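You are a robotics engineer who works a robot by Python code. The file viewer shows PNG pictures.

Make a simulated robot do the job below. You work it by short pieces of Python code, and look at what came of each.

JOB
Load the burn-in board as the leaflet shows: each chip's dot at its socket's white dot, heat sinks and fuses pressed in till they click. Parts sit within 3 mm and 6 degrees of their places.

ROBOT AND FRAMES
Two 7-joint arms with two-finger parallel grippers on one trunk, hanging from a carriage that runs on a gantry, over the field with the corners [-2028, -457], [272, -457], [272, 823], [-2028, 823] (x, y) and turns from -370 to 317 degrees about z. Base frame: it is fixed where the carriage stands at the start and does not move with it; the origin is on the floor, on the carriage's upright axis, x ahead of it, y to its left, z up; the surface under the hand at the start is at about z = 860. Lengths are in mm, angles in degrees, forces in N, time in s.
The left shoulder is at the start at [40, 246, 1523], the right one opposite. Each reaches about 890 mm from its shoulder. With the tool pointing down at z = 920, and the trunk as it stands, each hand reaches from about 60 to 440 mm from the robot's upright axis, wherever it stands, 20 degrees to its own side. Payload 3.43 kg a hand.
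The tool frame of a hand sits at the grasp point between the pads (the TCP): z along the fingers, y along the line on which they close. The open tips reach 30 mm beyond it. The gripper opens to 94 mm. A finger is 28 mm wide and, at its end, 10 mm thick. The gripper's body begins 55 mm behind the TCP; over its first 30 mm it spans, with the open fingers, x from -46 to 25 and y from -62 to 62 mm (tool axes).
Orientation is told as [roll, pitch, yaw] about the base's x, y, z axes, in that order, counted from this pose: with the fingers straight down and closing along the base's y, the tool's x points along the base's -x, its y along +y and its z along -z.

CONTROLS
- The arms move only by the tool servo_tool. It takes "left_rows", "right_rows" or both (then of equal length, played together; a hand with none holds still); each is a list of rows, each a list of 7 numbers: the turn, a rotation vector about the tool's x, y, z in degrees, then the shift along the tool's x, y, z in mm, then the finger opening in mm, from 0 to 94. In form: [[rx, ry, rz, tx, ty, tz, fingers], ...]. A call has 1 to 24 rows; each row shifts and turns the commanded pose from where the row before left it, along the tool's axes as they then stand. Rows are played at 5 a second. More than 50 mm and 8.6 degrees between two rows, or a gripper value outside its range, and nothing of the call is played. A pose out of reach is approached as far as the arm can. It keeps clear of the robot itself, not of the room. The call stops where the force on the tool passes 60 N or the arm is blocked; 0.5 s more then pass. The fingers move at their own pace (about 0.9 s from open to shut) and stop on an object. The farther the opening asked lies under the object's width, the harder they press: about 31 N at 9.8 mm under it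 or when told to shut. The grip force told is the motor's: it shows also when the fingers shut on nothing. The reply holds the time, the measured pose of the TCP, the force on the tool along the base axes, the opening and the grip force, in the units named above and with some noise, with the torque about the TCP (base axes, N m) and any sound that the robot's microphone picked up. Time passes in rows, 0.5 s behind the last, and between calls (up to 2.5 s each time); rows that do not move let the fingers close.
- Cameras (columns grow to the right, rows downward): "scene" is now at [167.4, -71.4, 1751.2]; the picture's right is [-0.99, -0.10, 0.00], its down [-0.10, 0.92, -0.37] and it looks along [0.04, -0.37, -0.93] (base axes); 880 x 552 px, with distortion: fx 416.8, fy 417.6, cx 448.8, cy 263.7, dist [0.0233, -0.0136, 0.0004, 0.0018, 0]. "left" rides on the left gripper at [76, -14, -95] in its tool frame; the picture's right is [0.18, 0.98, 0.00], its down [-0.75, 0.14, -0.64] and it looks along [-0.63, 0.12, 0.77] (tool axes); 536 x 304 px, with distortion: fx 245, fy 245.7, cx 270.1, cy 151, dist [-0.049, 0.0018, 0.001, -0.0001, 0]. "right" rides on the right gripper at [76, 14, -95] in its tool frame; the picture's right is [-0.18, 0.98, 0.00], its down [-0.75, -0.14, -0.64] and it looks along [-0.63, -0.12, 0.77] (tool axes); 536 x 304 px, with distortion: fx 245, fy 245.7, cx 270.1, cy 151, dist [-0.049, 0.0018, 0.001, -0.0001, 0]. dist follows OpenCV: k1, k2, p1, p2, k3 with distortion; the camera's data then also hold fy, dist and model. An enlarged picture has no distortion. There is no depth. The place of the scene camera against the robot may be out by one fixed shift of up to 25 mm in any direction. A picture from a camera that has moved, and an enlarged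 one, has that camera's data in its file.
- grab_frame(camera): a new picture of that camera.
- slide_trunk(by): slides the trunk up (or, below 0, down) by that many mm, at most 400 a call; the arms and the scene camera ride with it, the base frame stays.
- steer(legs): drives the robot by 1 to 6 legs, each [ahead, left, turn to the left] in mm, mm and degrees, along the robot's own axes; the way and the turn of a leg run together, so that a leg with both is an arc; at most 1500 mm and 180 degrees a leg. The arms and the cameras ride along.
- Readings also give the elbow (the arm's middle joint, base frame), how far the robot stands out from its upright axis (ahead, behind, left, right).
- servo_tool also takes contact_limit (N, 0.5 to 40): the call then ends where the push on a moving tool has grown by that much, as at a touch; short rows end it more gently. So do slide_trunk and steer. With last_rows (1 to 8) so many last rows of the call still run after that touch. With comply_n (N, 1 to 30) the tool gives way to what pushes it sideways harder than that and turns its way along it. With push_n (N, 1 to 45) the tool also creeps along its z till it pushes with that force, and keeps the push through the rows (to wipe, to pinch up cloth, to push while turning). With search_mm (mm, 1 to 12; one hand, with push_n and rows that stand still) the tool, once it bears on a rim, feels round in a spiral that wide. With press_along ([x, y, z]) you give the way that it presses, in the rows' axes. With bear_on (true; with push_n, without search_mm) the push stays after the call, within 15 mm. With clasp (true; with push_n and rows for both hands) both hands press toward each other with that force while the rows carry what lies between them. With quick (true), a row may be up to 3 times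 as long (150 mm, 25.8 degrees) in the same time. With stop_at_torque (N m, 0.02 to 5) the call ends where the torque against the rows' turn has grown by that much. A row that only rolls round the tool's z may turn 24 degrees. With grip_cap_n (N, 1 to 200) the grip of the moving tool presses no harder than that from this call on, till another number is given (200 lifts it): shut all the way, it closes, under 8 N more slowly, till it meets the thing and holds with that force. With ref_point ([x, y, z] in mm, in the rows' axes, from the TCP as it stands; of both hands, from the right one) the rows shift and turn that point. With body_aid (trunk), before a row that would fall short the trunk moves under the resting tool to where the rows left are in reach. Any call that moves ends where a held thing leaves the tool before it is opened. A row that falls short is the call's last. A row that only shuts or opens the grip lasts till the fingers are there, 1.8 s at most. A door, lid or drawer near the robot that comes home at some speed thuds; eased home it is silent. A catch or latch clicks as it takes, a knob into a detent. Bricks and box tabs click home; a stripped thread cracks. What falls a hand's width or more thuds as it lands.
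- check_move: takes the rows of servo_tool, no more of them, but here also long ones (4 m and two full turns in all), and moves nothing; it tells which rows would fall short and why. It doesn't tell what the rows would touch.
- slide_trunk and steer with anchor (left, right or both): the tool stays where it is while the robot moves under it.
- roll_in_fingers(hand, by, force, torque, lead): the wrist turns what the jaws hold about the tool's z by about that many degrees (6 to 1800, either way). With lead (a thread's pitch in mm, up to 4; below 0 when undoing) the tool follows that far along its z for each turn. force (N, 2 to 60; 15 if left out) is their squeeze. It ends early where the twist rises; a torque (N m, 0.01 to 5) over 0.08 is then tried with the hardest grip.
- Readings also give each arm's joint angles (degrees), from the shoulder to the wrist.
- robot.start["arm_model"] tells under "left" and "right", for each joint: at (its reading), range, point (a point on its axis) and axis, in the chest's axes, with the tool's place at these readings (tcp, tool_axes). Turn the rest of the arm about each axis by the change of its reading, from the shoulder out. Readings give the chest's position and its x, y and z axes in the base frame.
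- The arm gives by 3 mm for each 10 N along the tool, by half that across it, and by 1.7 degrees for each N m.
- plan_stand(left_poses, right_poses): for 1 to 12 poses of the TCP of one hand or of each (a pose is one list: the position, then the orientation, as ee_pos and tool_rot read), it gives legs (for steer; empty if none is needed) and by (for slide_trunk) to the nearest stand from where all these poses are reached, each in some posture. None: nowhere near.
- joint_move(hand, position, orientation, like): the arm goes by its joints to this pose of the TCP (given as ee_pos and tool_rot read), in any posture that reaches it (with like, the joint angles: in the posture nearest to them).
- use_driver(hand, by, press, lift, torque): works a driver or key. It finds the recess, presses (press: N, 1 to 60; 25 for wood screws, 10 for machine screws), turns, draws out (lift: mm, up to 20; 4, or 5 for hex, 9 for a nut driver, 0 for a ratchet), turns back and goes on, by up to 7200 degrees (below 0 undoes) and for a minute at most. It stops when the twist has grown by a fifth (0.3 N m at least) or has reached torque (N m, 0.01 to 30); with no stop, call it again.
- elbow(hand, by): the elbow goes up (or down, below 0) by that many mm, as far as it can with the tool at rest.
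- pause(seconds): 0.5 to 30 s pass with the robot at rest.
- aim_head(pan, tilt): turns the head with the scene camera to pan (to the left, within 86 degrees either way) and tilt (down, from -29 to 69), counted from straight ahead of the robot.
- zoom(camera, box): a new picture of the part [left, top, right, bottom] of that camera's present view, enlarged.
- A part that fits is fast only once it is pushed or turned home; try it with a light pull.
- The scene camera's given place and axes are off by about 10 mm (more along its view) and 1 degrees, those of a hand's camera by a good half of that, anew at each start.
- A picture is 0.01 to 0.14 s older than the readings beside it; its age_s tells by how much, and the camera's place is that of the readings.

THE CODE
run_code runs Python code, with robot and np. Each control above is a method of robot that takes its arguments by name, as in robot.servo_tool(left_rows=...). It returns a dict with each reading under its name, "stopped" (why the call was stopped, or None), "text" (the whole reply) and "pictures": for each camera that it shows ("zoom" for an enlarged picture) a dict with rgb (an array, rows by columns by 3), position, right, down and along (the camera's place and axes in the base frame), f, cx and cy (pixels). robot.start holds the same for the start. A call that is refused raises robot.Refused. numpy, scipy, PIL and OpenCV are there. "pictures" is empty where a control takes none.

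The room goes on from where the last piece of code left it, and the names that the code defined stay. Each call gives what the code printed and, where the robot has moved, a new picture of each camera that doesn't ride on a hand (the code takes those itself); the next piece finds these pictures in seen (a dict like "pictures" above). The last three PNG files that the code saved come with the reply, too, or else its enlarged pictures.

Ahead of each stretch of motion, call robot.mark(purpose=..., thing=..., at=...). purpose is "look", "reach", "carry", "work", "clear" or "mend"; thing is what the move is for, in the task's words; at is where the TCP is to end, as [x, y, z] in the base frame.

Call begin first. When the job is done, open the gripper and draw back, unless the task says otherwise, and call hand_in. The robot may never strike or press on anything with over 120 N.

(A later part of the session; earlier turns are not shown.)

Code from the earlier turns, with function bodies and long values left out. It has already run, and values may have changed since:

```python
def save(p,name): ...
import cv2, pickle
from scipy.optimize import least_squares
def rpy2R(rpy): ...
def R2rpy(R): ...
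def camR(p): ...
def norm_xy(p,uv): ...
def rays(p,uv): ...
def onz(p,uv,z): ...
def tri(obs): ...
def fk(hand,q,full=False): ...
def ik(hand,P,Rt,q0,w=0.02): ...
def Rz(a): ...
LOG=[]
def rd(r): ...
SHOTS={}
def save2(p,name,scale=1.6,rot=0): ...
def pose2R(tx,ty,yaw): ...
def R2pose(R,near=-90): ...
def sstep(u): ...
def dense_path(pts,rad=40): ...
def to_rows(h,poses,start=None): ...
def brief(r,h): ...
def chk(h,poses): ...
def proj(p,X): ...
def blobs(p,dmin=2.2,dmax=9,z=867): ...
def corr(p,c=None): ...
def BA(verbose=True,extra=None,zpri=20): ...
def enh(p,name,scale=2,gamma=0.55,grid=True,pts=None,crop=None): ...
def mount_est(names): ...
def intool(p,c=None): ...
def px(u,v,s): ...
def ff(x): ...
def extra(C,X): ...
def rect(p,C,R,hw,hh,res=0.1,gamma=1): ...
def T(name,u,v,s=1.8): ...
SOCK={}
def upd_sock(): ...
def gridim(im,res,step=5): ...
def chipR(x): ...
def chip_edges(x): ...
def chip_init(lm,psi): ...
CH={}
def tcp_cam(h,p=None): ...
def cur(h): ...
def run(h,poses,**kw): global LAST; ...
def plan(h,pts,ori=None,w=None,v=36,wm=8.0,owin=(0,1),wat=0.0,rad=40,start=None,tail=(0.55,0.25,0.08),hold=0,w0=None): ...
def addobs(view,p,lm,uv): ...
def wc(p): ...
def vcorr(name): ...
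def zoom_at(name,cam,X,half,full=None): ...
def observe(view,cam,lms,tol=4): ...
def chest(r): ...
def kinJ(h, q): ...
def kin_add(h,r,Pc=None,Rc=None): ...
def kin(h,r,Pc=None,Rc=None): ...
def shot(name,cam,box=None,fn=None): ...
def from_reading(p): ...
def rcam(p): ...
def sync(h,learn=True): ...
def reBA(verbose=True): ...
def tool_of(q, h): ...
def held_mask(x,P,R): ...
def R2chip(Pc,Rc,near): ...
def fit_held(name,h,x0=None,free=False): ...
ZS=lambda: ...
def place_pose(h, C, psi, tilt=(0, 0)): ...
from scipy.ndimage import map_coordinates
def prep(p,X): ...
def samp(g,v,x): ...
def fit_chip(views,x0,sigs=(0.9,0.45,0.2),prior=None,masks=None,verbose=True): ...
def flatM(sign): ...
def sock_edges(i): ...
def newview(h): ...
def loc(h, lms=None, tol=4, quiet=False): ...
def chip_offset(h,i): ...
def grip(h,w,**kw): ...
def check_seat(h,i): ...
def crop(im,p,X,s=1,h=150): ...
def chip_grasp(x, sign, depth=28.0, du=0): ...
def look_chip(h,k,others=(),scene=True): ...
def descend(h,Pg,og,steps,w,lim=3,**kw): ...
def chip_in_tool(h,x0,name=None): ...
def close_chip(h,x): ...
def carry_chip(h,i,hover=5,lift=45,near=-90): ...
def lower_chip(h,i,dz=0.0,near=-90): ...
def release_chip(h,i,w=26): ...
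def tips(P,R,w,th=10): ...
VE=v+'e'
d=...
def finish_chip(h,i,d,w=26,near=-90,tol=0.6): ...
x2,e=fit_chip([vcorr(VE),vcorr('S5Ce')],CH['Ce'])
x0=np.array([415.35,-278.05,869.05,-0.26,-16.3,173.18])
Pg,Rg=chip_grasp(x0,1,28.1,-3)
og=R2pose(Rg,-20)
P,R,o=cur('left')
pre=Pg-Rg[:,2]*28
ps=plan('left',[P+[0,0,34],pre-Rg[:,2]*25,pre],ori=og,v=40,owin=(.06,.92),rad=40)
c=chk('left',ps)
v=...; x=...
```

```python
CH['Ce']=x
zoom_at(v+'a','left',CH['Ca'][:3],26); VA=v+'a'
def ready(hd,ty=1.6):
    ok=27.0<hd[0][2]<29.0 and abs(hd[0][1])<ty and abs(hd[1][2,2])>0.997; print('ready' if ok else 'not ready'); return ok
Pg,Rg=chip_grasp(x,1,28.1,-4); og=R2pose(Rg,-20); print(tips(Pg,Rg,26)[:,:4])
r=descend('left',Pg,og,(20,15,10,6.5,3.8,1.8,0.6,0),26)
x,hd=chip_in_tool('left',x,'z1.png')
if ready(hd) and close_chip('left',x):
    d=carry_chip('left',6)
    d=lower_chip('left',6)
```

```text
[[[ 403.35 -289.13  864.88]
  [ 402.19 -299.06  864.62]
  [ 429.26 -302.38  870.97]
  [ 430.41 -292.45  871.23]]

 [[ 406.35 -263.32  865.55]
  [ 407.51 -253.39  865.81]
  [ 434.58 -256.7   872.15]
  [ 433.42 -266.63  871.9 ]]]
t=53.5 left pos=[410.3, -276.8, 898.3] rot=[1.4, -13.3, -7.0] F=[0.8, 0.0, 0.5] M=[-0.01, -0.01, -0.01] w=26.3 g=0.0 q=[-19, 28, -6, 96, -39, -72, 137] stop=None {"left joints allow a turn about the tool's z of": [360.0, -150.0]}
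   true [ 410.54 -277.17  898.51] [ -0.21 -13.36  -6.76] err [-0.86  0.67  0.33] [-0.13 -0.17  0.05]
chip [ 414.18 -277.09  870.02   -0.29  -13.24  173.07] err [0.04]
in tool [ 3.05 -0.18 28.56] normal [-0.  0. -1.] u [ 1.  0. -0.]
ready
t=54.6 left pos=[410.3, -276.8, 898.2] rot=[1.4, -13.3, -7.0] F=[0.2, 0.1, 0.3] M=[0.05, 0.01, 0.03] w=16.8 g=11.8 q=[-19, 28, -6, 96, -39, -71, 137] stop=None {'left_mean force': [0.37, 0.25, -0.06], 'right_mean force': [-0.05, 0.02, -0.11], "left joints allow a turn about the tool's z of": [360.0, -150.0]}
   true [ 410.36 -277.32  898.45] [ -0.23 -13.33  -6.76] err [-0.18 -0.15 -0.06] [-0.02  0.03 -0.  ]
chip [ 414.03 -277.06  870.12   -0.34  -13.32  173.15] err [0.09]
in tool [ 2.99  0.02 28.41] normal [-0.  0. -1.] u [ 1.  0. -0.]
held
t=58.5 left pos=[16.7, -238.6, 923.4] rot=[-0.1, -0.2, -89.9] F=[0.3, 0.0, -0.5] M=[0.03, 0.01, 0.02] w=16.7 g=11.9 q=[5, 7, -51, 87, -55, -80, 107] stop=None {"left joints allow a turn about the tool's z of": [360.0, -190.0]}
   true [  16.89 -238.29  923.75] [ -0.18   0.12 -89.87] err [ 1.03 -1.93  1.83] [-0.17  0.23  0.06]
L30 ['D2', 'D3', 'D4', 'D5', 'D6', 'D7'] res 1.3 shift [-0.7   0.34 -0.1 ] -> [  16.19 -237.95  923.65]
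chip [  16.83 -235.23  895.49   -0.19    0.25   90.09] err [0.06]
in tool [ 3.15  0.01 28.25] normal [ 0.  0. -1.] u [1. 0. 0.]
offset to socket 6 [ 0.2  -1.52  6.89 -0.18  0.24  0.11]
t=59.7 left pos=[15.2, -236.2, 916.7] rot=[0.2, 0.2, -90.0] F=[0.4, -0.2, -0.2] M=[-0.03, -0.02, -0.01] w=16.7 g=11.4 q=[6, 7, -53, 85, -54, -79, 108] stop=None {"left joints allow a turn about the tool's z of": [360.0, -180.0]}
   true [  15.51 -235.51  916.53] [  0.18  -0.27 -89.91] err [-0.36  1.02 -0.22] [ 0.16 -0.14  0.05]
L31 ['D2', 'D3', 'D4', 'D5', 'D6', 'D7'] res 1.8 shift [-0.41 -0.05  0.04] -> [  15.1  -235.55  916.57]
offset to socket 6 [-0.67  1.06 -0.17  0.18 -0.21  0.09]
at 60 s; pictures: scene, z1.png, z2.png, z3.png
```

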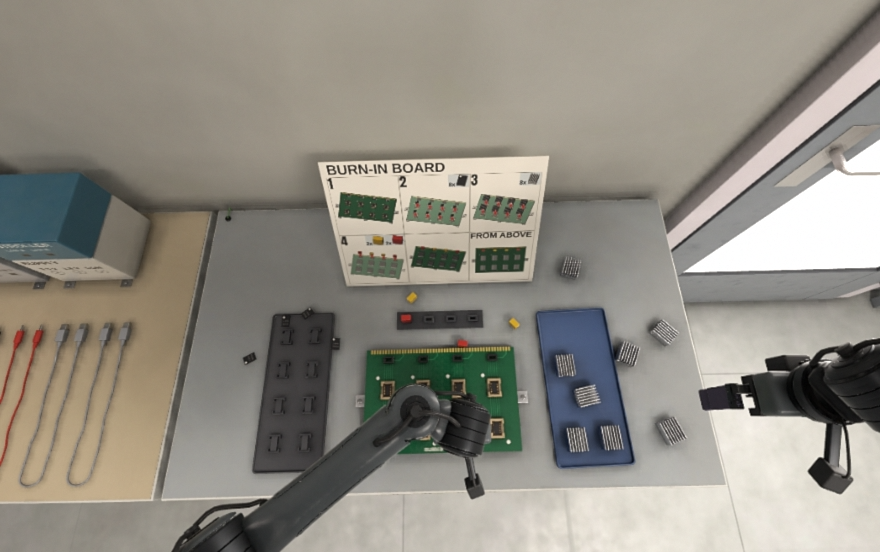

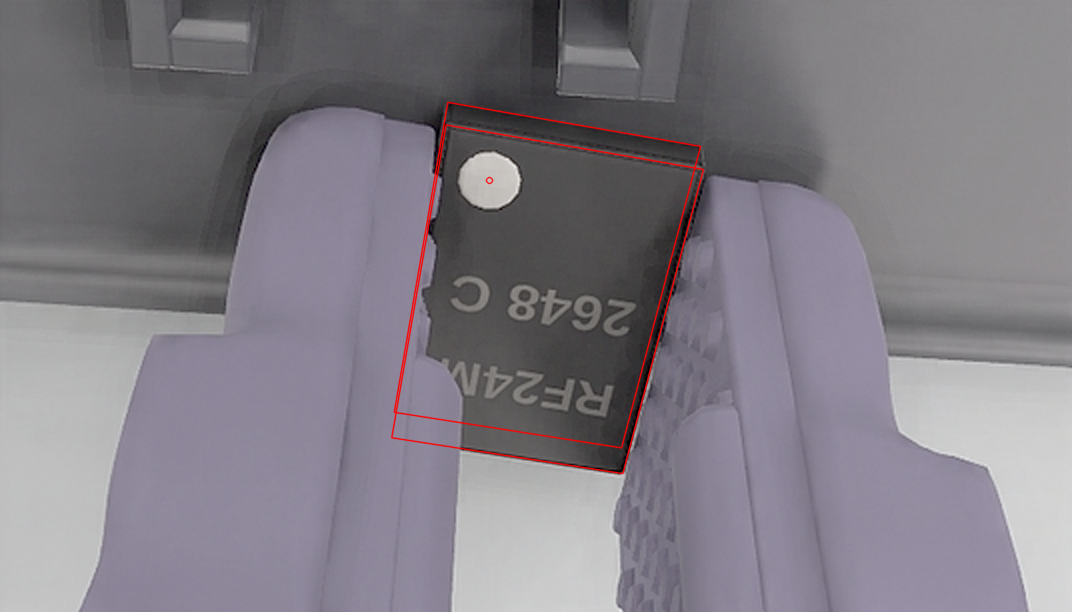

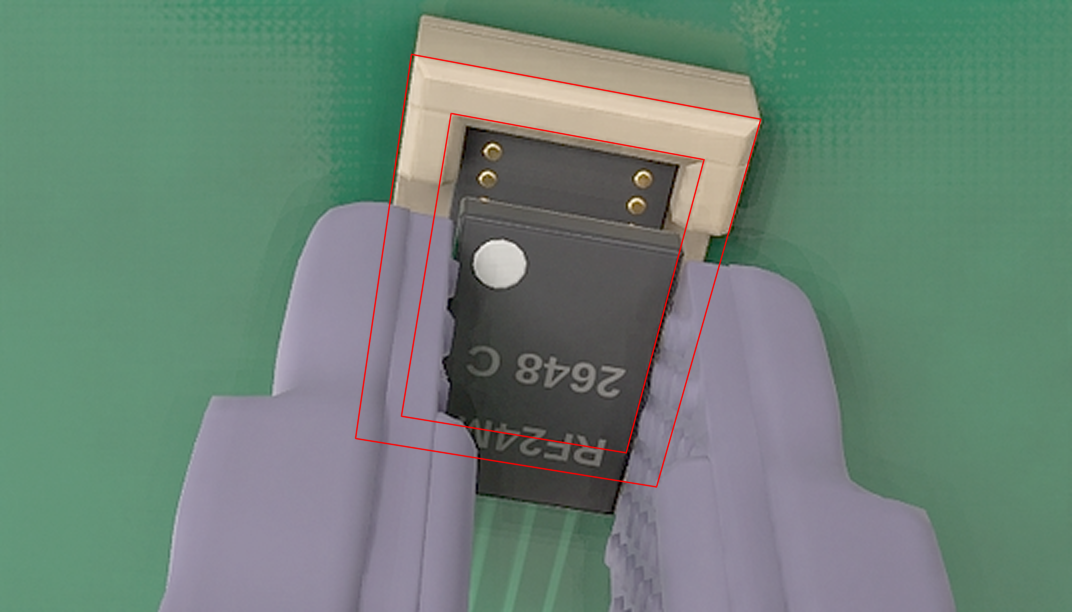

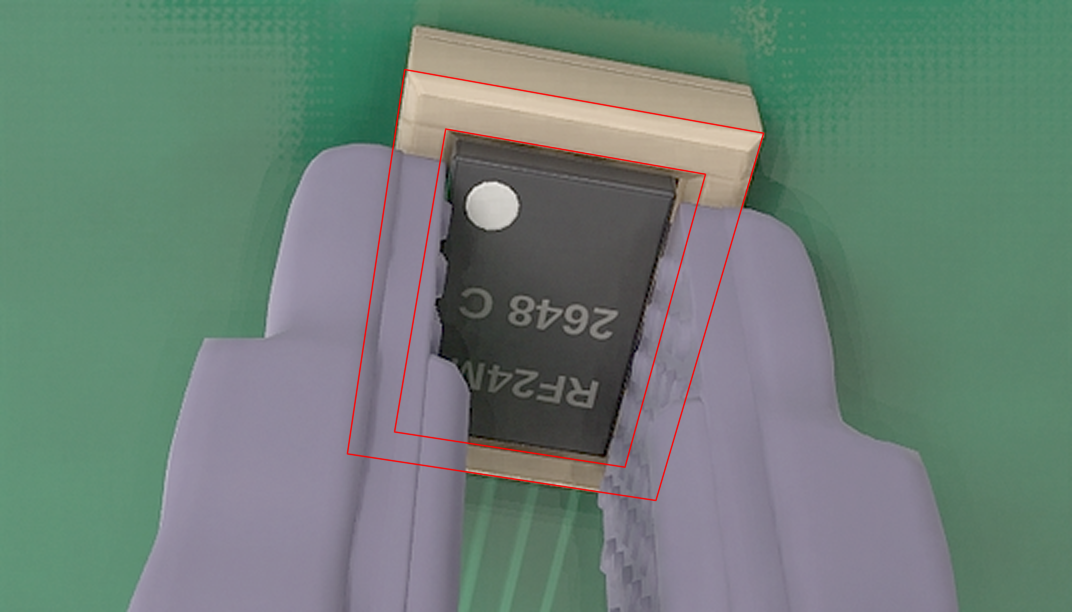

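```python
ok=finish_chip('left',6,d)
def goto_chip(h,k,sign,du=0,w=26,near=-90,level=False,back=28,R_=None):
    x=CH[k].copy()
    if level: x[3:5]=0
    Pg,Rg=chip_grasp(x,sign,28.1,du) if R_ is None else R_
    og=R2pose(Rg,near); P,R,o=cur(h); pre=Pg-Rg[:,2]*back; top=pre-Rg[:,2]*25; top[2]=max(top[2],945)
    ps=plan(h,[P+[0,0,34],top,pre],ori=og,w=w,wat=.4,v=42,owin=(.06,.92),rad=40); c=chk(h,ps); print(len(ps),og)
    if 'every row is in reach' not in c['text']: return None
    robot.mark(purpose='reach',thing='chip',at=[float(a) for a in Pg]); r=run(h,ps)
    v,x,e=look_chip(h,k); enh(vcorr(v+'c'),'z2.png',2,pts=chip_edges(x)); save(SHOTS[v],'l.png'); return v,x,e
if ok:
    v,x,e=goto_chip('left','Ca',1,du=-2,level=True)
```

```text
t=60.1 left pos=[14.5, -236.9, 915.0] rot=[0.1, 0.1, -90.0] F=[0.2, 1.0, 0.0] M=[0.01, -0.02, 0.03] w=16.7 g=11.9 q=[6, 8, -53, 85, -54, -79, 108] stop=None {"left joints allow a turn about the tool's z of": [360.0, -180.0]}
   true [  15.84 -236.65  916.19] [  0.14  -0.18 -89.96] err [ 0.14 -0.14 -0.38] [-0.06  0.16 -0.09]
L32 ['D2', 'D3', 'D4', 'D5', 'D6', 'D7'] res 1.5 shift [-0.64  0.29  0.35] -> [  15.21 -236.36  916.55]
offset to socket 6 [-0.62  0.21 -0.2   0.11 -0.08  0.06]
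t=60.5 left pos=[16.3, -237.3, 917.4] rot=[0.1, 0.1, -90.0] F=[-0.3, 0.6, -0.5] M=[0.01, 0.02, 0.02] w=16.7 g=11.5 q=[6, 8, -53, 86, -54, -78, 108] stop=None {"left joints allow a turn about the tool's z of": [360.0, -180.0]}
   true [  16.41 -236.58  916.72] [  0.13  -0.12 -89.92] err [ 0.64 -0.02  0.17] [ 0.    0.09 -0.02]
L33 ['D2', 'D3', 'D4', 'D5', 'D6', 'D7'] res 1.6 shift [-0.26 -0.09 -0.11] -> [  16.16 -236.66  916.61]
offset to socket 6 [ 0.31 -0.1  -0.14  0.09 -0.05  0.07]
t=61.3 left pos=[16.2, -237.2, 917.3] rot=[0.1, 0.1, -90.0] F=[0.0, 0.1, 0.8] M=[0.01, 0.02, -0.01] w=26.2 g=0.1 q=[6, 8, -53, 86, -54, -78, 108] stop=None {'left_mean force': [0.13, -0.04, -0.22], 'right_mean force': [-0.1, 0.29, -0.14], "left joints allow a turn about the tool's z of": [360.0, -180.0]}
   true [  16.28 -236.55  916.69] [  0.13  -0.12 -89.96] err [0.12 0.12 0.08] [ 0.02  0.06 -0.07]
L34 ['D2', 'D4', 'D5', 'D6', 'D7'] res 1.7 shift [-0.14 -0.01 -0.13] -> [  16.14 -236.56  916.56]
chip [  16.2  -233.11  884.95    0.25    0.25   90.04] err [0.06]
seat 6 [0.26 0.26 0.84 0.25 0.25 0.04]
every row is in reach
15 [   0.      0.   -153.34]
t=64.8 left pos=[457.8, -388.2, 918.5] rot=[-0.3, -0.1, -153.2] F=[-0.4, 0.0, -0.7] M=[-0.02, -0.03, 0.02] w=26.2 g=0.0 q=[2, 17, 20, 74, -62, -73, -22] stop=None {"left joints allow a turn about the tool's z of": [200.0, -360.0]}
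   true [ 457.97 -388.41  919.  ] [   0.19    0.21 -153.13] err [-0.83 -2.39  0.69] [0.19 0.21 0.21]
chip [ 460.62 -384.29  863.37    0.07   -0.04   26.54] err [0.05]
moved by [ 0.03  0.84  1.16 -0.15  0.51 -0.12]
at 65 s; pictures: scene, z1.png, z2.png, l.png
```

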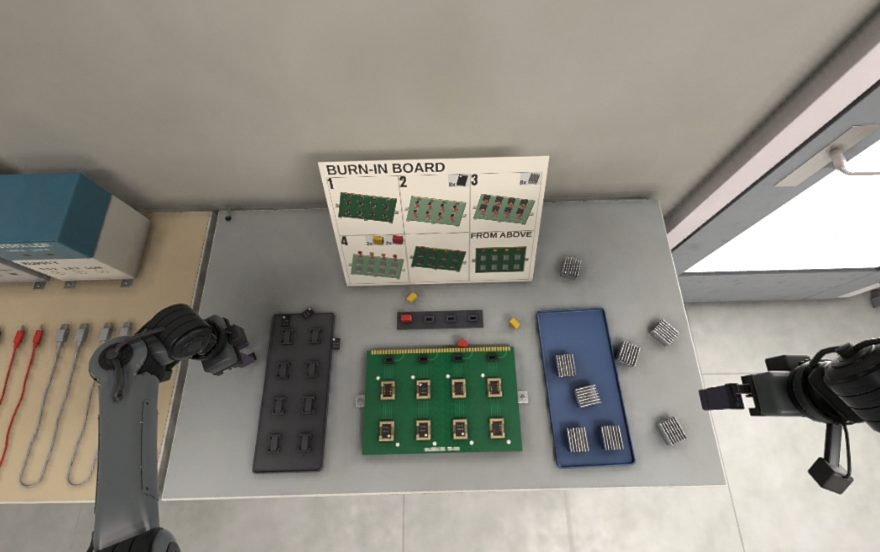

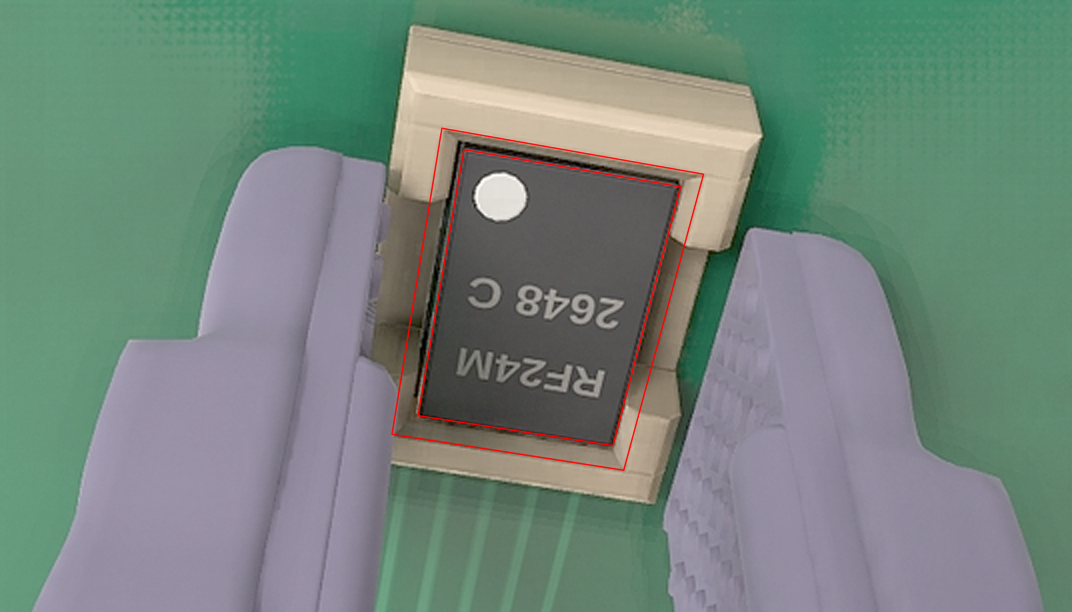

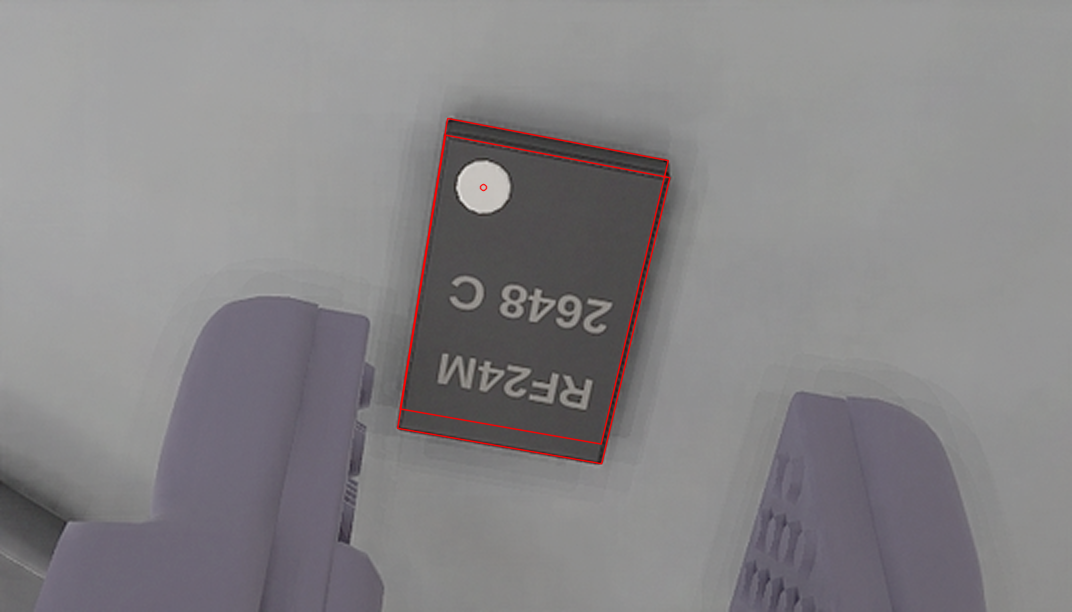

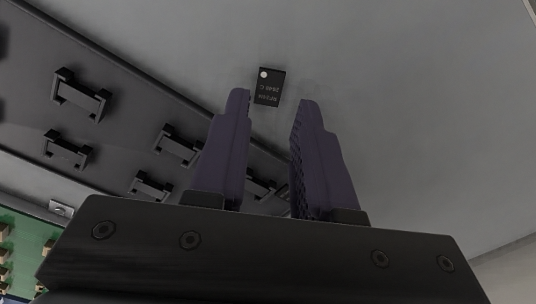

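```python
reBA(); upd_sock(); print(SOCK, ZS()); sync('left')
x,e=fit_chip([wc(SHOTS[v+'c'])],x); x[3:5]=0; CH['Ca']=x
Pg,Rg=chip_grasp(x,1,28.0,-2); og=R2pose(Rg,-150)
r=descend('left',Pg,og,(20,15,10,6.5,3.8,1.8,0.6,0),26)
x,hd=chip_in_tool('left',x,'z1.png')
if ready(hd) and close_chip('left',x):
    d=carry_chip('left',7)
    d=lower_chip('left',7)
```

```text
scene [  0.3   -0.92  -0.01  12.19 -16.73  -3.8 ] +- [0.33 0.23 0.11 3.86 4.92 1.97]
left [-0.08 -0.42 -0.16  0.42 -1.16  4.49] +- [0.04 0.04 0.04 0.12 0.43 0.51]
right [ 0.25  0.46 -0.03  1.52 -1.03 -2.27] +- [0.59 0.49 0.56 4.55 4.09 4.5 ]
Ca [ 465.95 -376.18  862.55] +- [1.12 0.5  0.98] ['S', 'L2']
Cb [ 395.6  -471.2   866.29] +- [0.86 0.64 0.93] ['S', 'L2']
Cc [ 339.13 -487.37  870.07] +- [0.68 0.62 0.89] ['S', 'L2']
Cd [ 281.11 -418.99  868.46] +- [0.44 0.36 0.81] ['S', 'L1', 'L2']
Ce [ 406.3  -281.87  865.  ] +- [ 8.55  1.11 20.  ] ['S']
Cf [ 406.44 -169.2   865.  ] +- [ 8.57  1.48 20.  ] ['S']
Cg [ 315.36 -163.71  865.  ] +- [ 6.51  1.59 20.  ] ['S']
Ch [ 191.08 -160.4   862.69] +- [0.2  0.17 0.87] ['S', 'L3']
Ch2 [ 264.89 -161.59  861.55] +- [0.56 0.18 1.52] ['L5', 'L6']
D0 [ 181.76 -334.61  875.57] +- [0.13 0.14 0.64] ['L2', 'S', 'L3', 'L5', 'L9', 'L11', 'L12', 'L13', 'L23', 'L24', 'L25', 'L26']
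D1 [ 109.77 -334.49  875.58] +- [0.12 0.16 0.64] ['L2', 'S', 'L3', 'L5', 'L9', 'L11', 'L12', 'L17', 'L18', 'L19']
D2 [  37.84 -334.45  875.56] +- [0.12 0.19 0.64] ['S', 'L3', 'L9', 'L11', 'L12', 'L13', 'L17', 'L18', 'L23', 'L24', 'L25', 'L26', 'L30', 'L31', 'L32', 'L33', 'L34']
D3 [ -34.13 -334.38  875.56] +- [0.16 0.23 0.64] ['R1', 'L2', 'S', 'L9', 'L11', 'L12', 'L13', 'L17', 'L18', 'L19', 'L23', 'L24', 'L25', 'L26', 'L30', 'L31', 'L32', 'L33']
D4 [ 138.84 -208.6   875.56] +- [0.1  0.15 0.64] ['S', 'L9', 'L11', 'L12', 'L13', 'L17', 'L18', 'L19', 'L30', 'L31', 'L32', 'L33', 'L34']
D5 [  66.93 -208.54  875.6 ] +- [0.09 0.17 0.64] ['S', 'L9', 'L11', 'L12', 'L13', 'L17', 'L18', 'L19', 'L30', 'L31', 'L32', 'L33', 'L34']
D6 [  -5.   -208.49  875.59] +- [0.12 0.21 0.64] ['S', 'L17', 'L18', 'L19', 'L30', 'L31', 'L32', 'L33', 'L34']
D7 [ -77.01 -208.43  875.57] +- [0.18 0.25 0.64] ['S', 'L30', 'L31', 'L32', 'L33', 'L34']
rms 0.3571048931253093 worst [('S', 'D6', np.float64(0.9)), ('L25', 'D2', np.float64(0.9)), ('L31', 'D3', np.float64(0.8)), ('L3', 'D0', np.float64(0.8)), ('L24', 'D2', np.float64(0.6))]
view corr max [0.04 0.05 0.05 0.43 0.37 0.39]
{0: array([ 160.3 , -309.71,  885.4 ]), 1: array([  88.35, -309.61,  885.4 ]), 2: array([  16.42, -309.57,  885.4 ]), 3: array([ -55.57, -309.51,  885.4 ]), 4: array([ 160.3 , -233.51,  885.4 ]), 5: array([  88.35, -233.41,  885.4 ]), 6: array([  16.42, -233.37,  885.4 ]), 7: array([ -55.57, -233.31,  885.4 ])} 885.2661551991491
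chip [ 460.45 -384.44  862.94    0.02   -0.     26.61] err [0.05]
t=66.8 left pos=[459.9, -383.8, 890.5] rot=[0.3, 0.2, -153.6] F=[-0.3, 0.2, 0.7] M=[0.03, 0.05, 0.02] w=26.2 g=0.1 q=[1, 20, 14, 70, -53, -66, -26] stop=None {"left joints allow a turn about the tool's z of": [200.0, -360.0]}
   true [ 460.15 -384.01  890.27] [  -0.22   -0.34 -153.59] err [ 1.48  1.33 -0.67] [-0.22 -0.34 -0.19]
chip [ 461.03 -384.21  862.85    0.22   -0.12   26.65] err [0.03]
in tool [ 0.6   0.41 27.43] normal [ 0.    0.01 -1.  ] u [ 1. -0.  0.]
ready
t=68.0 left pos=[459.9, -383.9, 890.5] rot=[0.3, 0.1, -153.6] F=[0.2, -0.5, -0.6] M=[0.02, -0.02, 0.01] w=16.4 g=11.9 q=[1, 20, 14, 70, -53, -66, -26] stop=None {'left_mean force': [0.23, 0.0, 0.2], 'right_mean force': [-0.06, -0.06, 0.12], "left joints allow a turn about the tool's z of": [200.0, -360.0]}
   true [ 460.01 -384.03  890.24] [  -0.24   -0.31 -153.59] err [-0.13 -0.03 -0.03] [-0.02  0.03  0.  ]
chip [ 460.63 -384.04  862.61   -0.3     0.64   26.08] err [0.16]
in tool [ 0.47  0.12 27.63] normal [ 0.02  0.01 -1.  ] u [1.   0.01 0.02]
held
t=72.1 left pos=[-57.1, -233.5, 919.8] rot=[0.2, 0.8, -89.8] F=[-0.5, -0.4, 1.7] M=[-0.02, 0.01, -0.01] w=16.3 g=12.1 q=[1, -2, -58, 81, -5, -84, 64] stop=None {"left joints allow a turn about the tool's z of": [360.0, -110.0]}
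   true [ -57.85 -233.05  920.66] [  0.81  -0.22 -89.82] err [-1.99  1.15 -0.43] [-0.07  0.14 -0.14]
L38 ['D3', 'D5', 'D6', 'D7'] res 0.2 shift [0.11 0.   0.43] -> [ -57.74 -233.05  921.08]
chip [ -57.6  -232.4   892.72   -0.31    0.02   89.96] err [0.15]
in tool [ 0.26  0.14 27.94] normal [ 0.02  0.   -1.  ] u [1.   0.   0.02]
offset to socket 7 [-1.91  0.91  4.68 -0.31 -0.   -0.05]
t=73.0 left pos=[-54.1, -233.4, 917.7] rot=[0.3, 1.2, -89.8] F=[0.0, 0.4, 0.6] M=[-0.02, -0.03, -0.02] w=16.3 g=12.5 q=[1, -2, -57, 80, -5, -83, 64] stop=None {"left joints allow a turn about the tool's z of": [360.0, -110.0]}
   true [ -54.72 -233.41  916.81] [  1.25  -0.3  -89.85] err [1.1  0.7  0.41] [ 0.13 -0.06 -0.08]
L39 ['D3', 'D5', 'D6', 'D7'] res 0.7 shift [ 0.12 -0.25  0.29] -> [ -54.6  -233.66  917.1 ]
offset to socket 7 [ 1.27  0.52  0.7   0.16 -0.08 -0.07]
at 73 s; pictures: scene, z1.png, z2.png, z3.png
```

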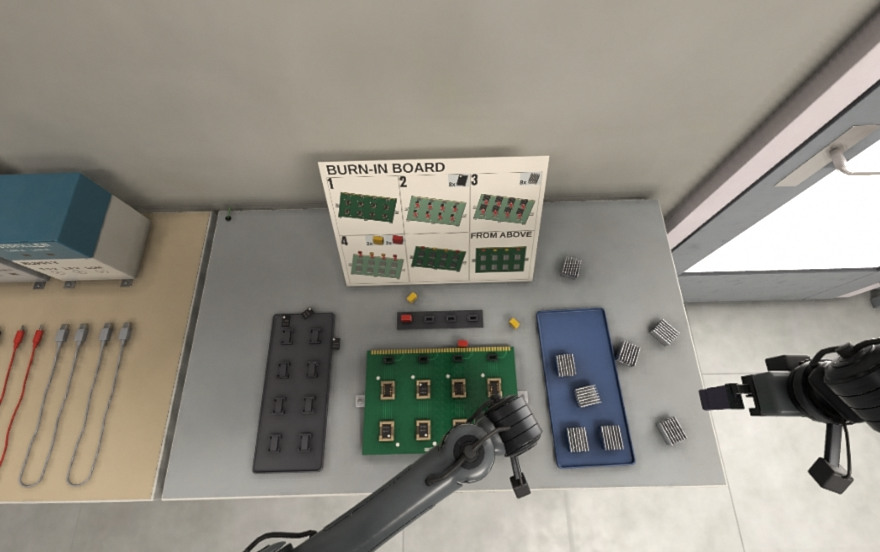

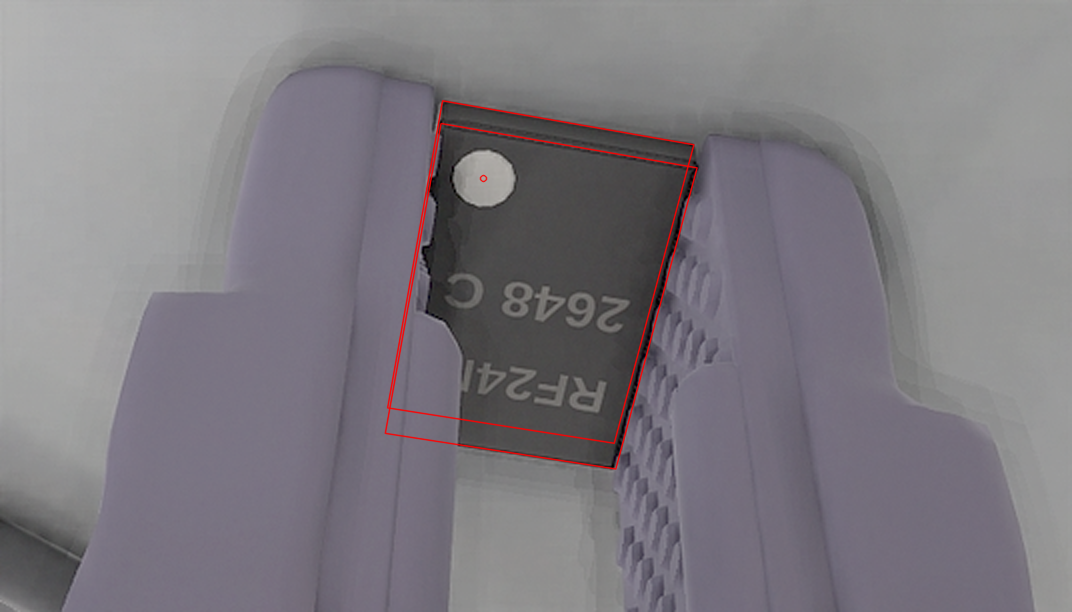

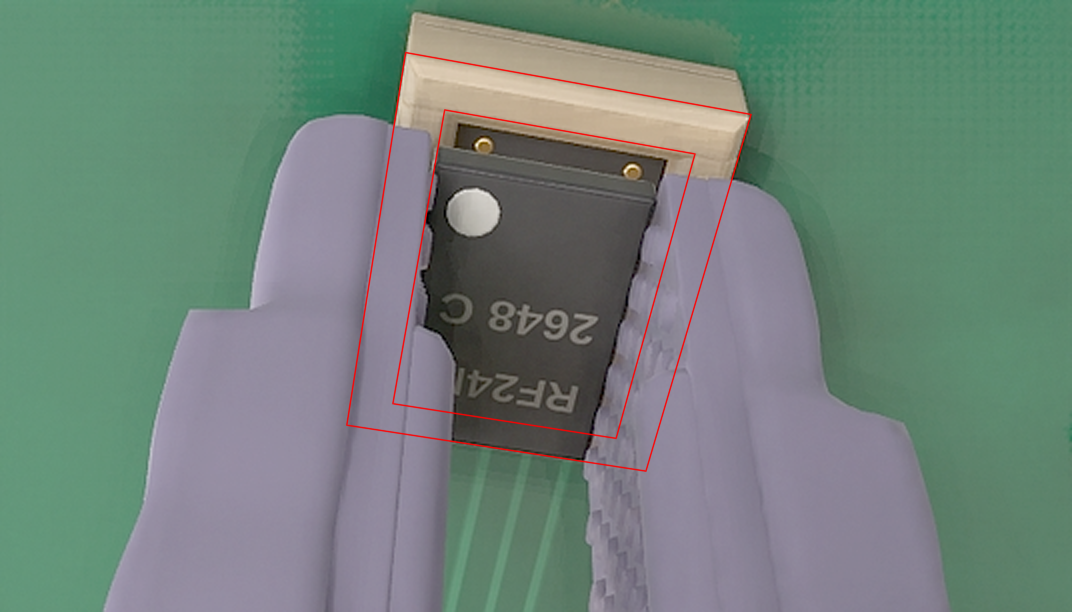

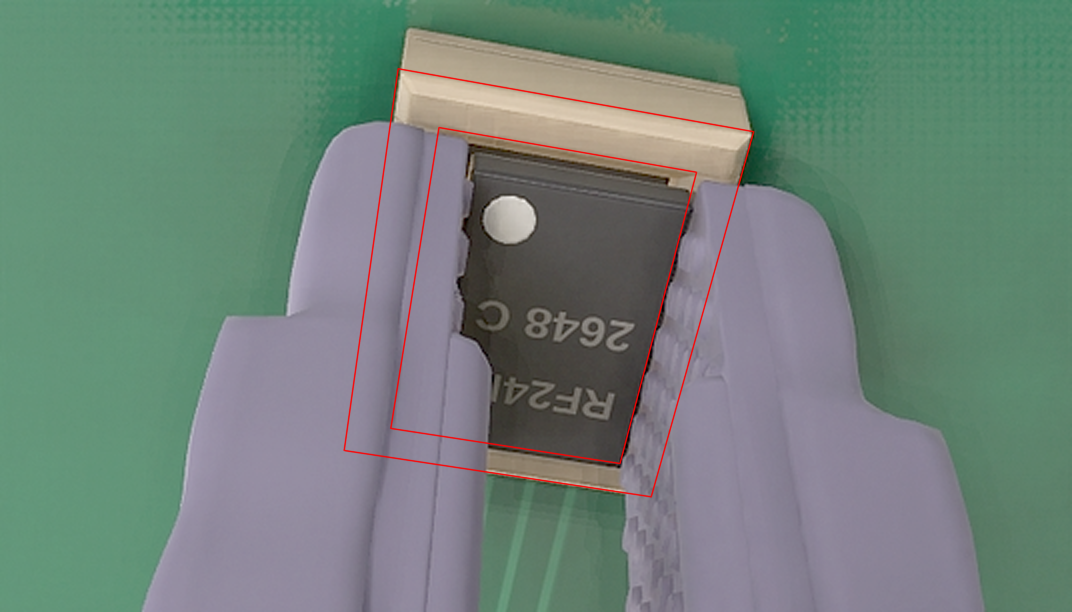

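```python
ok=finish_chip('left',7,d)
if ok:
    v,x,e=goto_chip('left','Cc',-1,du=2,level=True,near=-140,back=24)
```

```text
t=73.7 left pos=[-56.1, -234.8, 917.0] rot=[0.3, 1.2, -89.8] F=[0.7, 0.1, -0.8] M=[0.02, -0.01, 0.0] w=16.3 g=11.5 q=[1, -2, -57, 80, -5, -83, 64] stop=None {"left joints allow a turn about the tool's z of": [360.0, -100.0]}
   true [ -56.55 -234.68  916.69] [  1.26  -0.29 -89.82] err [-0.81 -0.54 -0.4 ] [-0.02  0.03  0.03]
L40 ['D3', 'D5', 'D6', 'D7'] res 0.6 shift [0.16 0.42 0.1 ] -> [ -56.39 -234.25  916.8 ]
offset to socket 7 [-0.53 -0.05  0.4   0.19 -0.08 -0.06]
t=74.4 left pos=[-55.8, -234.9, 917.1] rot=[0.3, 1.2, -89.8] F=[0.0, -0.4, 0.1] M=[-0.02, 0.01, 0.01] w=26.2 g=0.1 q=[1, -2, -57, 80, -5, -83, 64] stop=None {'left_mean force': [0.03, -0.29, 0.02], 'right_mean force': [0.14, 0.37, -0.14], "left joints allow a turn about the tool's z of": [360.0, -100.0]}
   true [ -56.3  -234.6   916.73] [  1.27  -0.32 -89.85] err [ 0.1  -0.35 -0.06] [-0.04 -0.   -0.02]
L41 ['D3', 'D5', 'D6', 'D7'] res 0.5 shift [-0.05  0.23  0.16] -> [ -56.35 -234.38  916.89]
chip [ -55.61 -233.47  884.14   -0.05   -0.03   90.06] err [0.06]
seat 7 [-0.04 -0.16  0.07 -0.05 -0.03  0.06]
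every row is in reach
15 [   0.      0.   -144.25]
t=77.8 left pos=[344.0, -479.9, 920.4] rot=[-0.4, -0.2, -144.2] F=[-0.2, -0.5, 0.3] M=[0.0, 0.01, -0.01] w=26.2 g=0.0 q=[15, 13, 2, 64, -50, -74, -10] stop=None {"left joints allow a turn about the tool's z of": [260.0, -320.0]}
   true [ 343.8  -479.36  920.38] [   0.15    0.35 -144.23] err [ 2.07  0.41 -1.46] [0.15 0.35 0.02]
chip [ 343.66 -478.04  870.27   -0.41    0.53 -144.06] err [0.06]
moved by [ 0.31  0.57  0.53 -0.07  0.83  0.19]
at 78 s; pictures: scene, z1.png, z2.png, l.png
```

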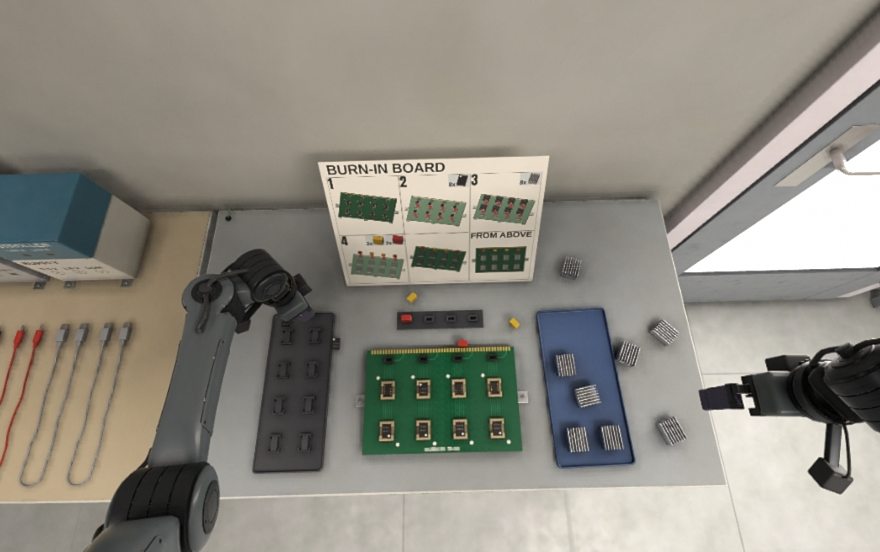

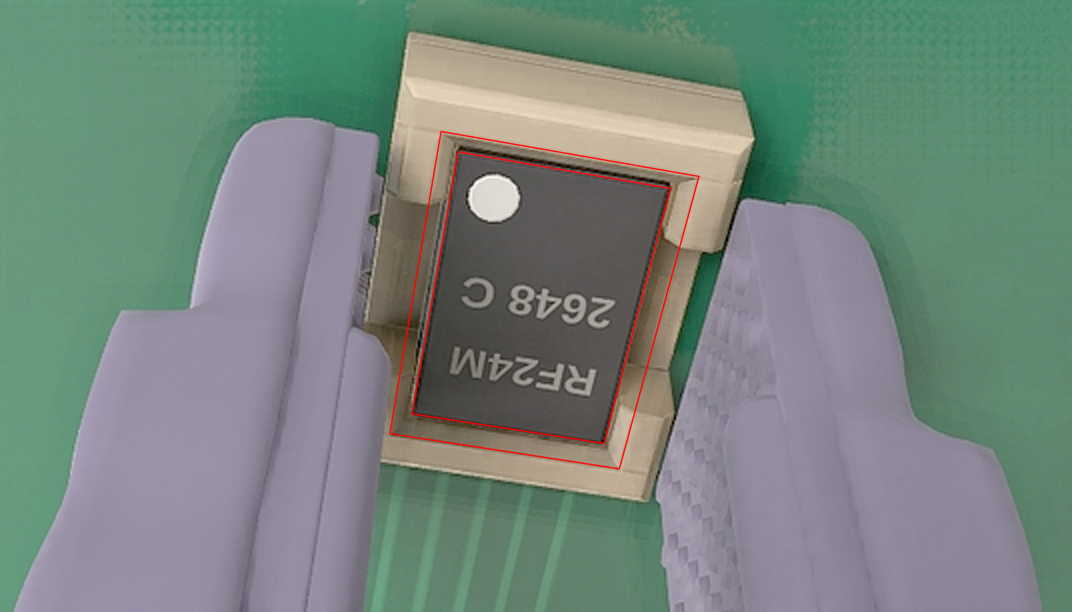

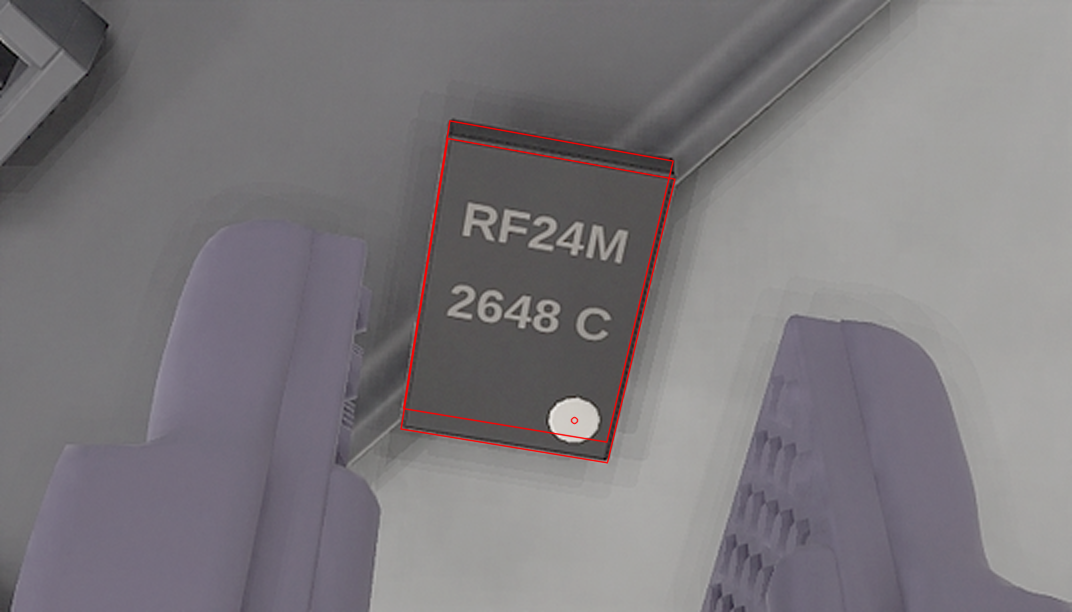

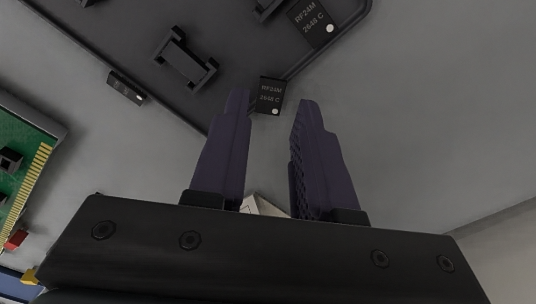

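```python
def lasterr(h):
    l=[l for l in LOG if l.get('hand')==h][-1]
    return np.zeros(3) if l['stopped'] else np.clip(l['true'][0]-l['tgt'][0],-2.5,2.5)
x[3:5]=0; CH['Cc']=x
zoom_at(v+'b','left',CH['Cb'][:3],36); VB=v+'b'
Pg,Rg=chip_grasp(x,-1,28.2,2); og=R2pose(Rg,-150)
r=descend('left',Pg+0.5*lasterr('left'),og,(17,12.5,8,4.5,2,0.6,0),26)
x,hd=chip_in_tool('left',x,'z1.png')
def trim(h,x,hd,w,depth=28.1,ty=0.7):
    if abs(hd[0][1])>ty or not 27.0<hd[0][2]<28.9:
        P,R,o=cur(h); dz=hd[0][2]-depth if not 27.0<hd[0][2]<28.7 else 0
        r=run(h,[(P+R@[0,hd[0][1]*0.9,dz],o,float(w))]); x,hd=chip_in_tool(h,x,'z1.png')
    return x,hd
x,hd=trim('left',x,hd,26)
if ready(hd,1.0) and close_chip('left',x):
    d=carry_chip('left',3,hover=3)
```

```text
t=79.4 left pos=[343.8, -478.4, 900.1] rot=[0.1, 0.2, -144.2] F=[1.6, 0.0, -0.5] M=[0.0, -0.02, 0.0] w=26.2 g=0.0 q=[16, 14, -2, 60, -45, -70, -11] stop=None {"left joints allow a turn about the tool's z of": [260.0, -360.0]}
   true [ 343.57 -479.03  899.93] [   0.05   -0.2  -144.23] err [ 0.49 -0.02  2.19] [ 0.05 -0.2  -0.17]
chip [ 343.96 -477.8   870.49   -0.24    0.56 -144.11] err [0.04]
in tool [ 0.94 -0.81 29.44] normal [ 0.01  0.   -1.  ] u [-1.    0.   -0.01]
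t=79.9 left pos=[343.3, -478.2, 898.2] rot=[0.1, 0.2, -144.2] F=[0.3, -0.6, 0.5] M=[0.0, 0.0, 0.02] w=26.2 g=0.1 q=[16, 14, -2, 60, -45, -70, -11] stop=None {"left joints allow a turn about the tool's z of": [260.0, -360.0]}
   true [ 343.49 -477.79  897.67] [   0.08   -0.2  -144.17] err [ 0.34  0.64 -0.91] [ 0.04 -0.    0.06]
chip [ 344.   -477.9   870.51   -0.24    0.44 -144.04] err [0.05]
in tool [ 0.25  0.35 27.16] normal [ 0.01  0.   -1.  ] u [-1.    0.   -0.01]
ready
t=81.1 left pos=[342.9, -478.2, 898.4] rot=[0.4, -0.1, -143.7] F=[-0.7, 0.1, 0.2] M=[0.01, 0.02, -0.03] w=16.7 g=11.3 q=[15, 14, -2, 60, -44, -69, -11] stop=None {'left_mean force': [-0.14, -0.09, 0.14], 'right_mean force': [0.04, 0.09, 0.2], "left joints allow a turn about the tool's z of": [260.0, -360.0]}
   true [ 343.5  -477.55  897.79] [  -0.44   -0.19 -143.74] err [0.01 0.24 0.12] [-0.52  0.01  0.44]
chip [ 343.71 -477.77  870.21   -0.33    0.52 -143.55] err [0.06]
in tool [ 0.09  0.07 27.58] normal [ 0.01  0.01 -1.  ] u [-1.    0.   -0.01]
held
t=84.4 left pos=[-54.6, -308.0, 921.3] rot=[0.5, 0.7, -90.4] F=[-0.3, 0.0, 0.5] M=[0.02, 0.0, 0.02] w=16.6 g=10.6 q=[7, -7, -49, 72, -4, -82, 55] stop=None {"left joints allow a turn about the tool's z of": [360.0, -50.0]}
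   true [ -54.93 -308.25  920.49] [  0.71  -0.52 -90.45] err [0.96 1.6  1.45] [ 0.2  -0.02 -0.25]
L46 ['D1', 'D2'] res 2.3 shift [0.05 0.48 0.37] -> [ -54.88 -307.77  920.87]
chip [ -54.61 -307.86  892.85    0.33   -0.03  -90.33] err [0.07]
in tool [ 0.05  0.07 27.65] normal [ 0.01  0.01 -1.  ] u [-1.    0.   -0.01]
offset to socket 3 [ 1.01  2.14  4.75  0.33 -0.01 -0.2 ]
at 84 s; pictures: scene, z1.png, z2.png
```

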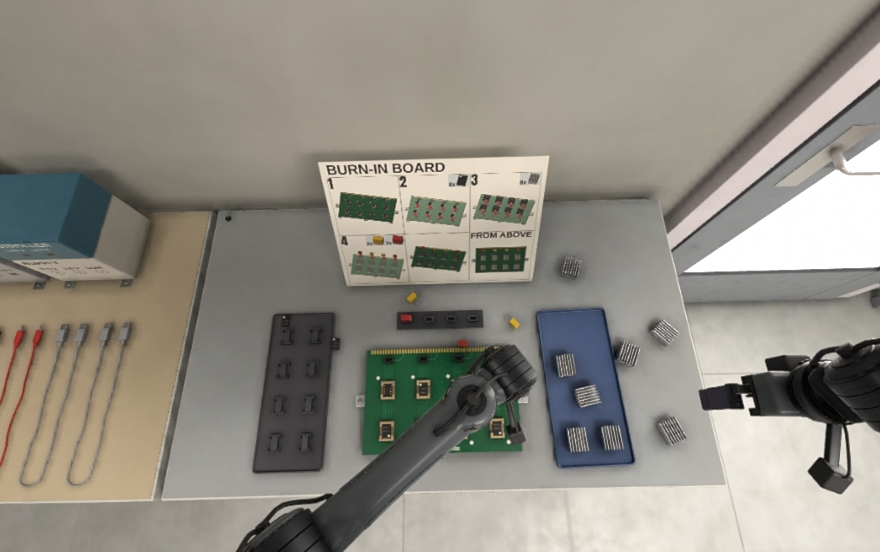

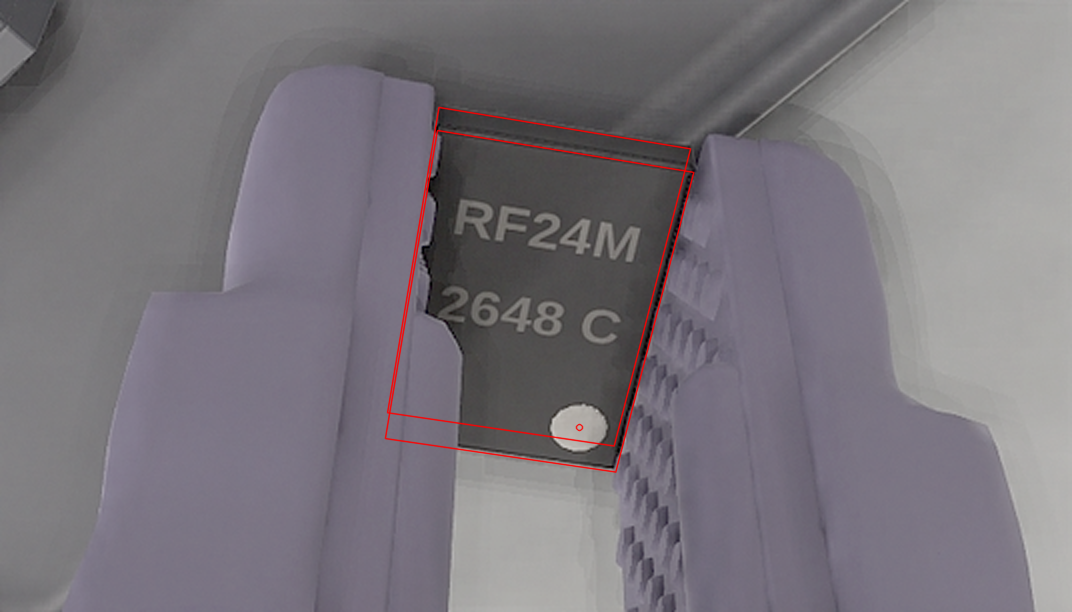

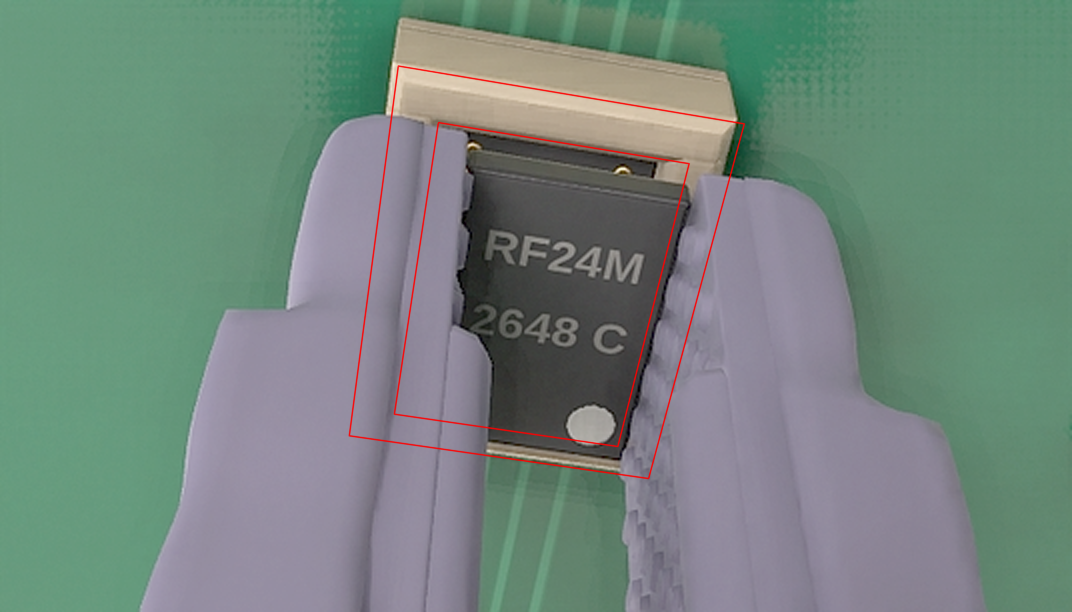

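```python
def tanmap(p):
    im=p['rgb'].astype(np.float32); return np.clip(((im[...,0]-im[...,1])/(im.mean(2)+5)+0.32)/0.36,0,1)
WX,WY=np.meshgrid(np.arange(-17,17.01,0.12),np.arange(15.2,27,0.12))
def wall_samp(q,g,C,dx=0,dy=0):
    uv=proj(q,np.c_[(C[0]+dx+WX).ravel(),(C[1]+dy+WY).ravel(),np.full(WX.size,ZS()-0.9)])
    return cv2.GaussianBlur(map_coordinates(g,[uv[:,1],uv[:,0]],order=1,mode='nearest').reshape(WX.shape),(0,0),2.5)
q=vcorr('L17c'); WALL=wall_samp(q,tanmap(q),SOCK[5])
def wall_off(q,i):
    g=tanmap(q); f=lambda d:(wall_samp(q,g,SOCK[i],*d)-WALL).ravel()
    s=least_squares(f,[0,0],jac=lambda d:np.array([(f(d+e)-f(d-e))/0.1 for e in np.eye(2)*0.05]).T); return s.x,np.sqrt((s.fun**2).mean())
for n,i in (('L9c',4),('L11c',4),('L18c',5),('L23c',1),('L24c',1),('L30c',6),('L38c',7),('L39c',7),('L46c',3)): print(n,wall_off(vcorr(n),i))
```

```text
L9c (array([-0.17, -0.1 ]), np.float32(0.005794614))
L11c (array([-0.18,  0.04]), np.float32(0.0051342137))
L18c (array([0.  , 0.05]), np.float32(0.004009783))
L23c (array([ 0.17, -0.58]), np.float32(0.034392916))
L24c (array([ 0.14, -0.54]), np.float32(0.015874559))
L30c (array([ 0.07, -0.45]), np.float32(0.008141235))
L38c (array([ 0.01, -0.19]), np.float32(0.011760257))
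L39c (array([-0.01, -0.15]), np.float32(0.006588396))
L46c (array([-0.6 ,  0.46]), np.float32(0.007921639))
at 84 s; pictures: none, as the robot has not moved
```

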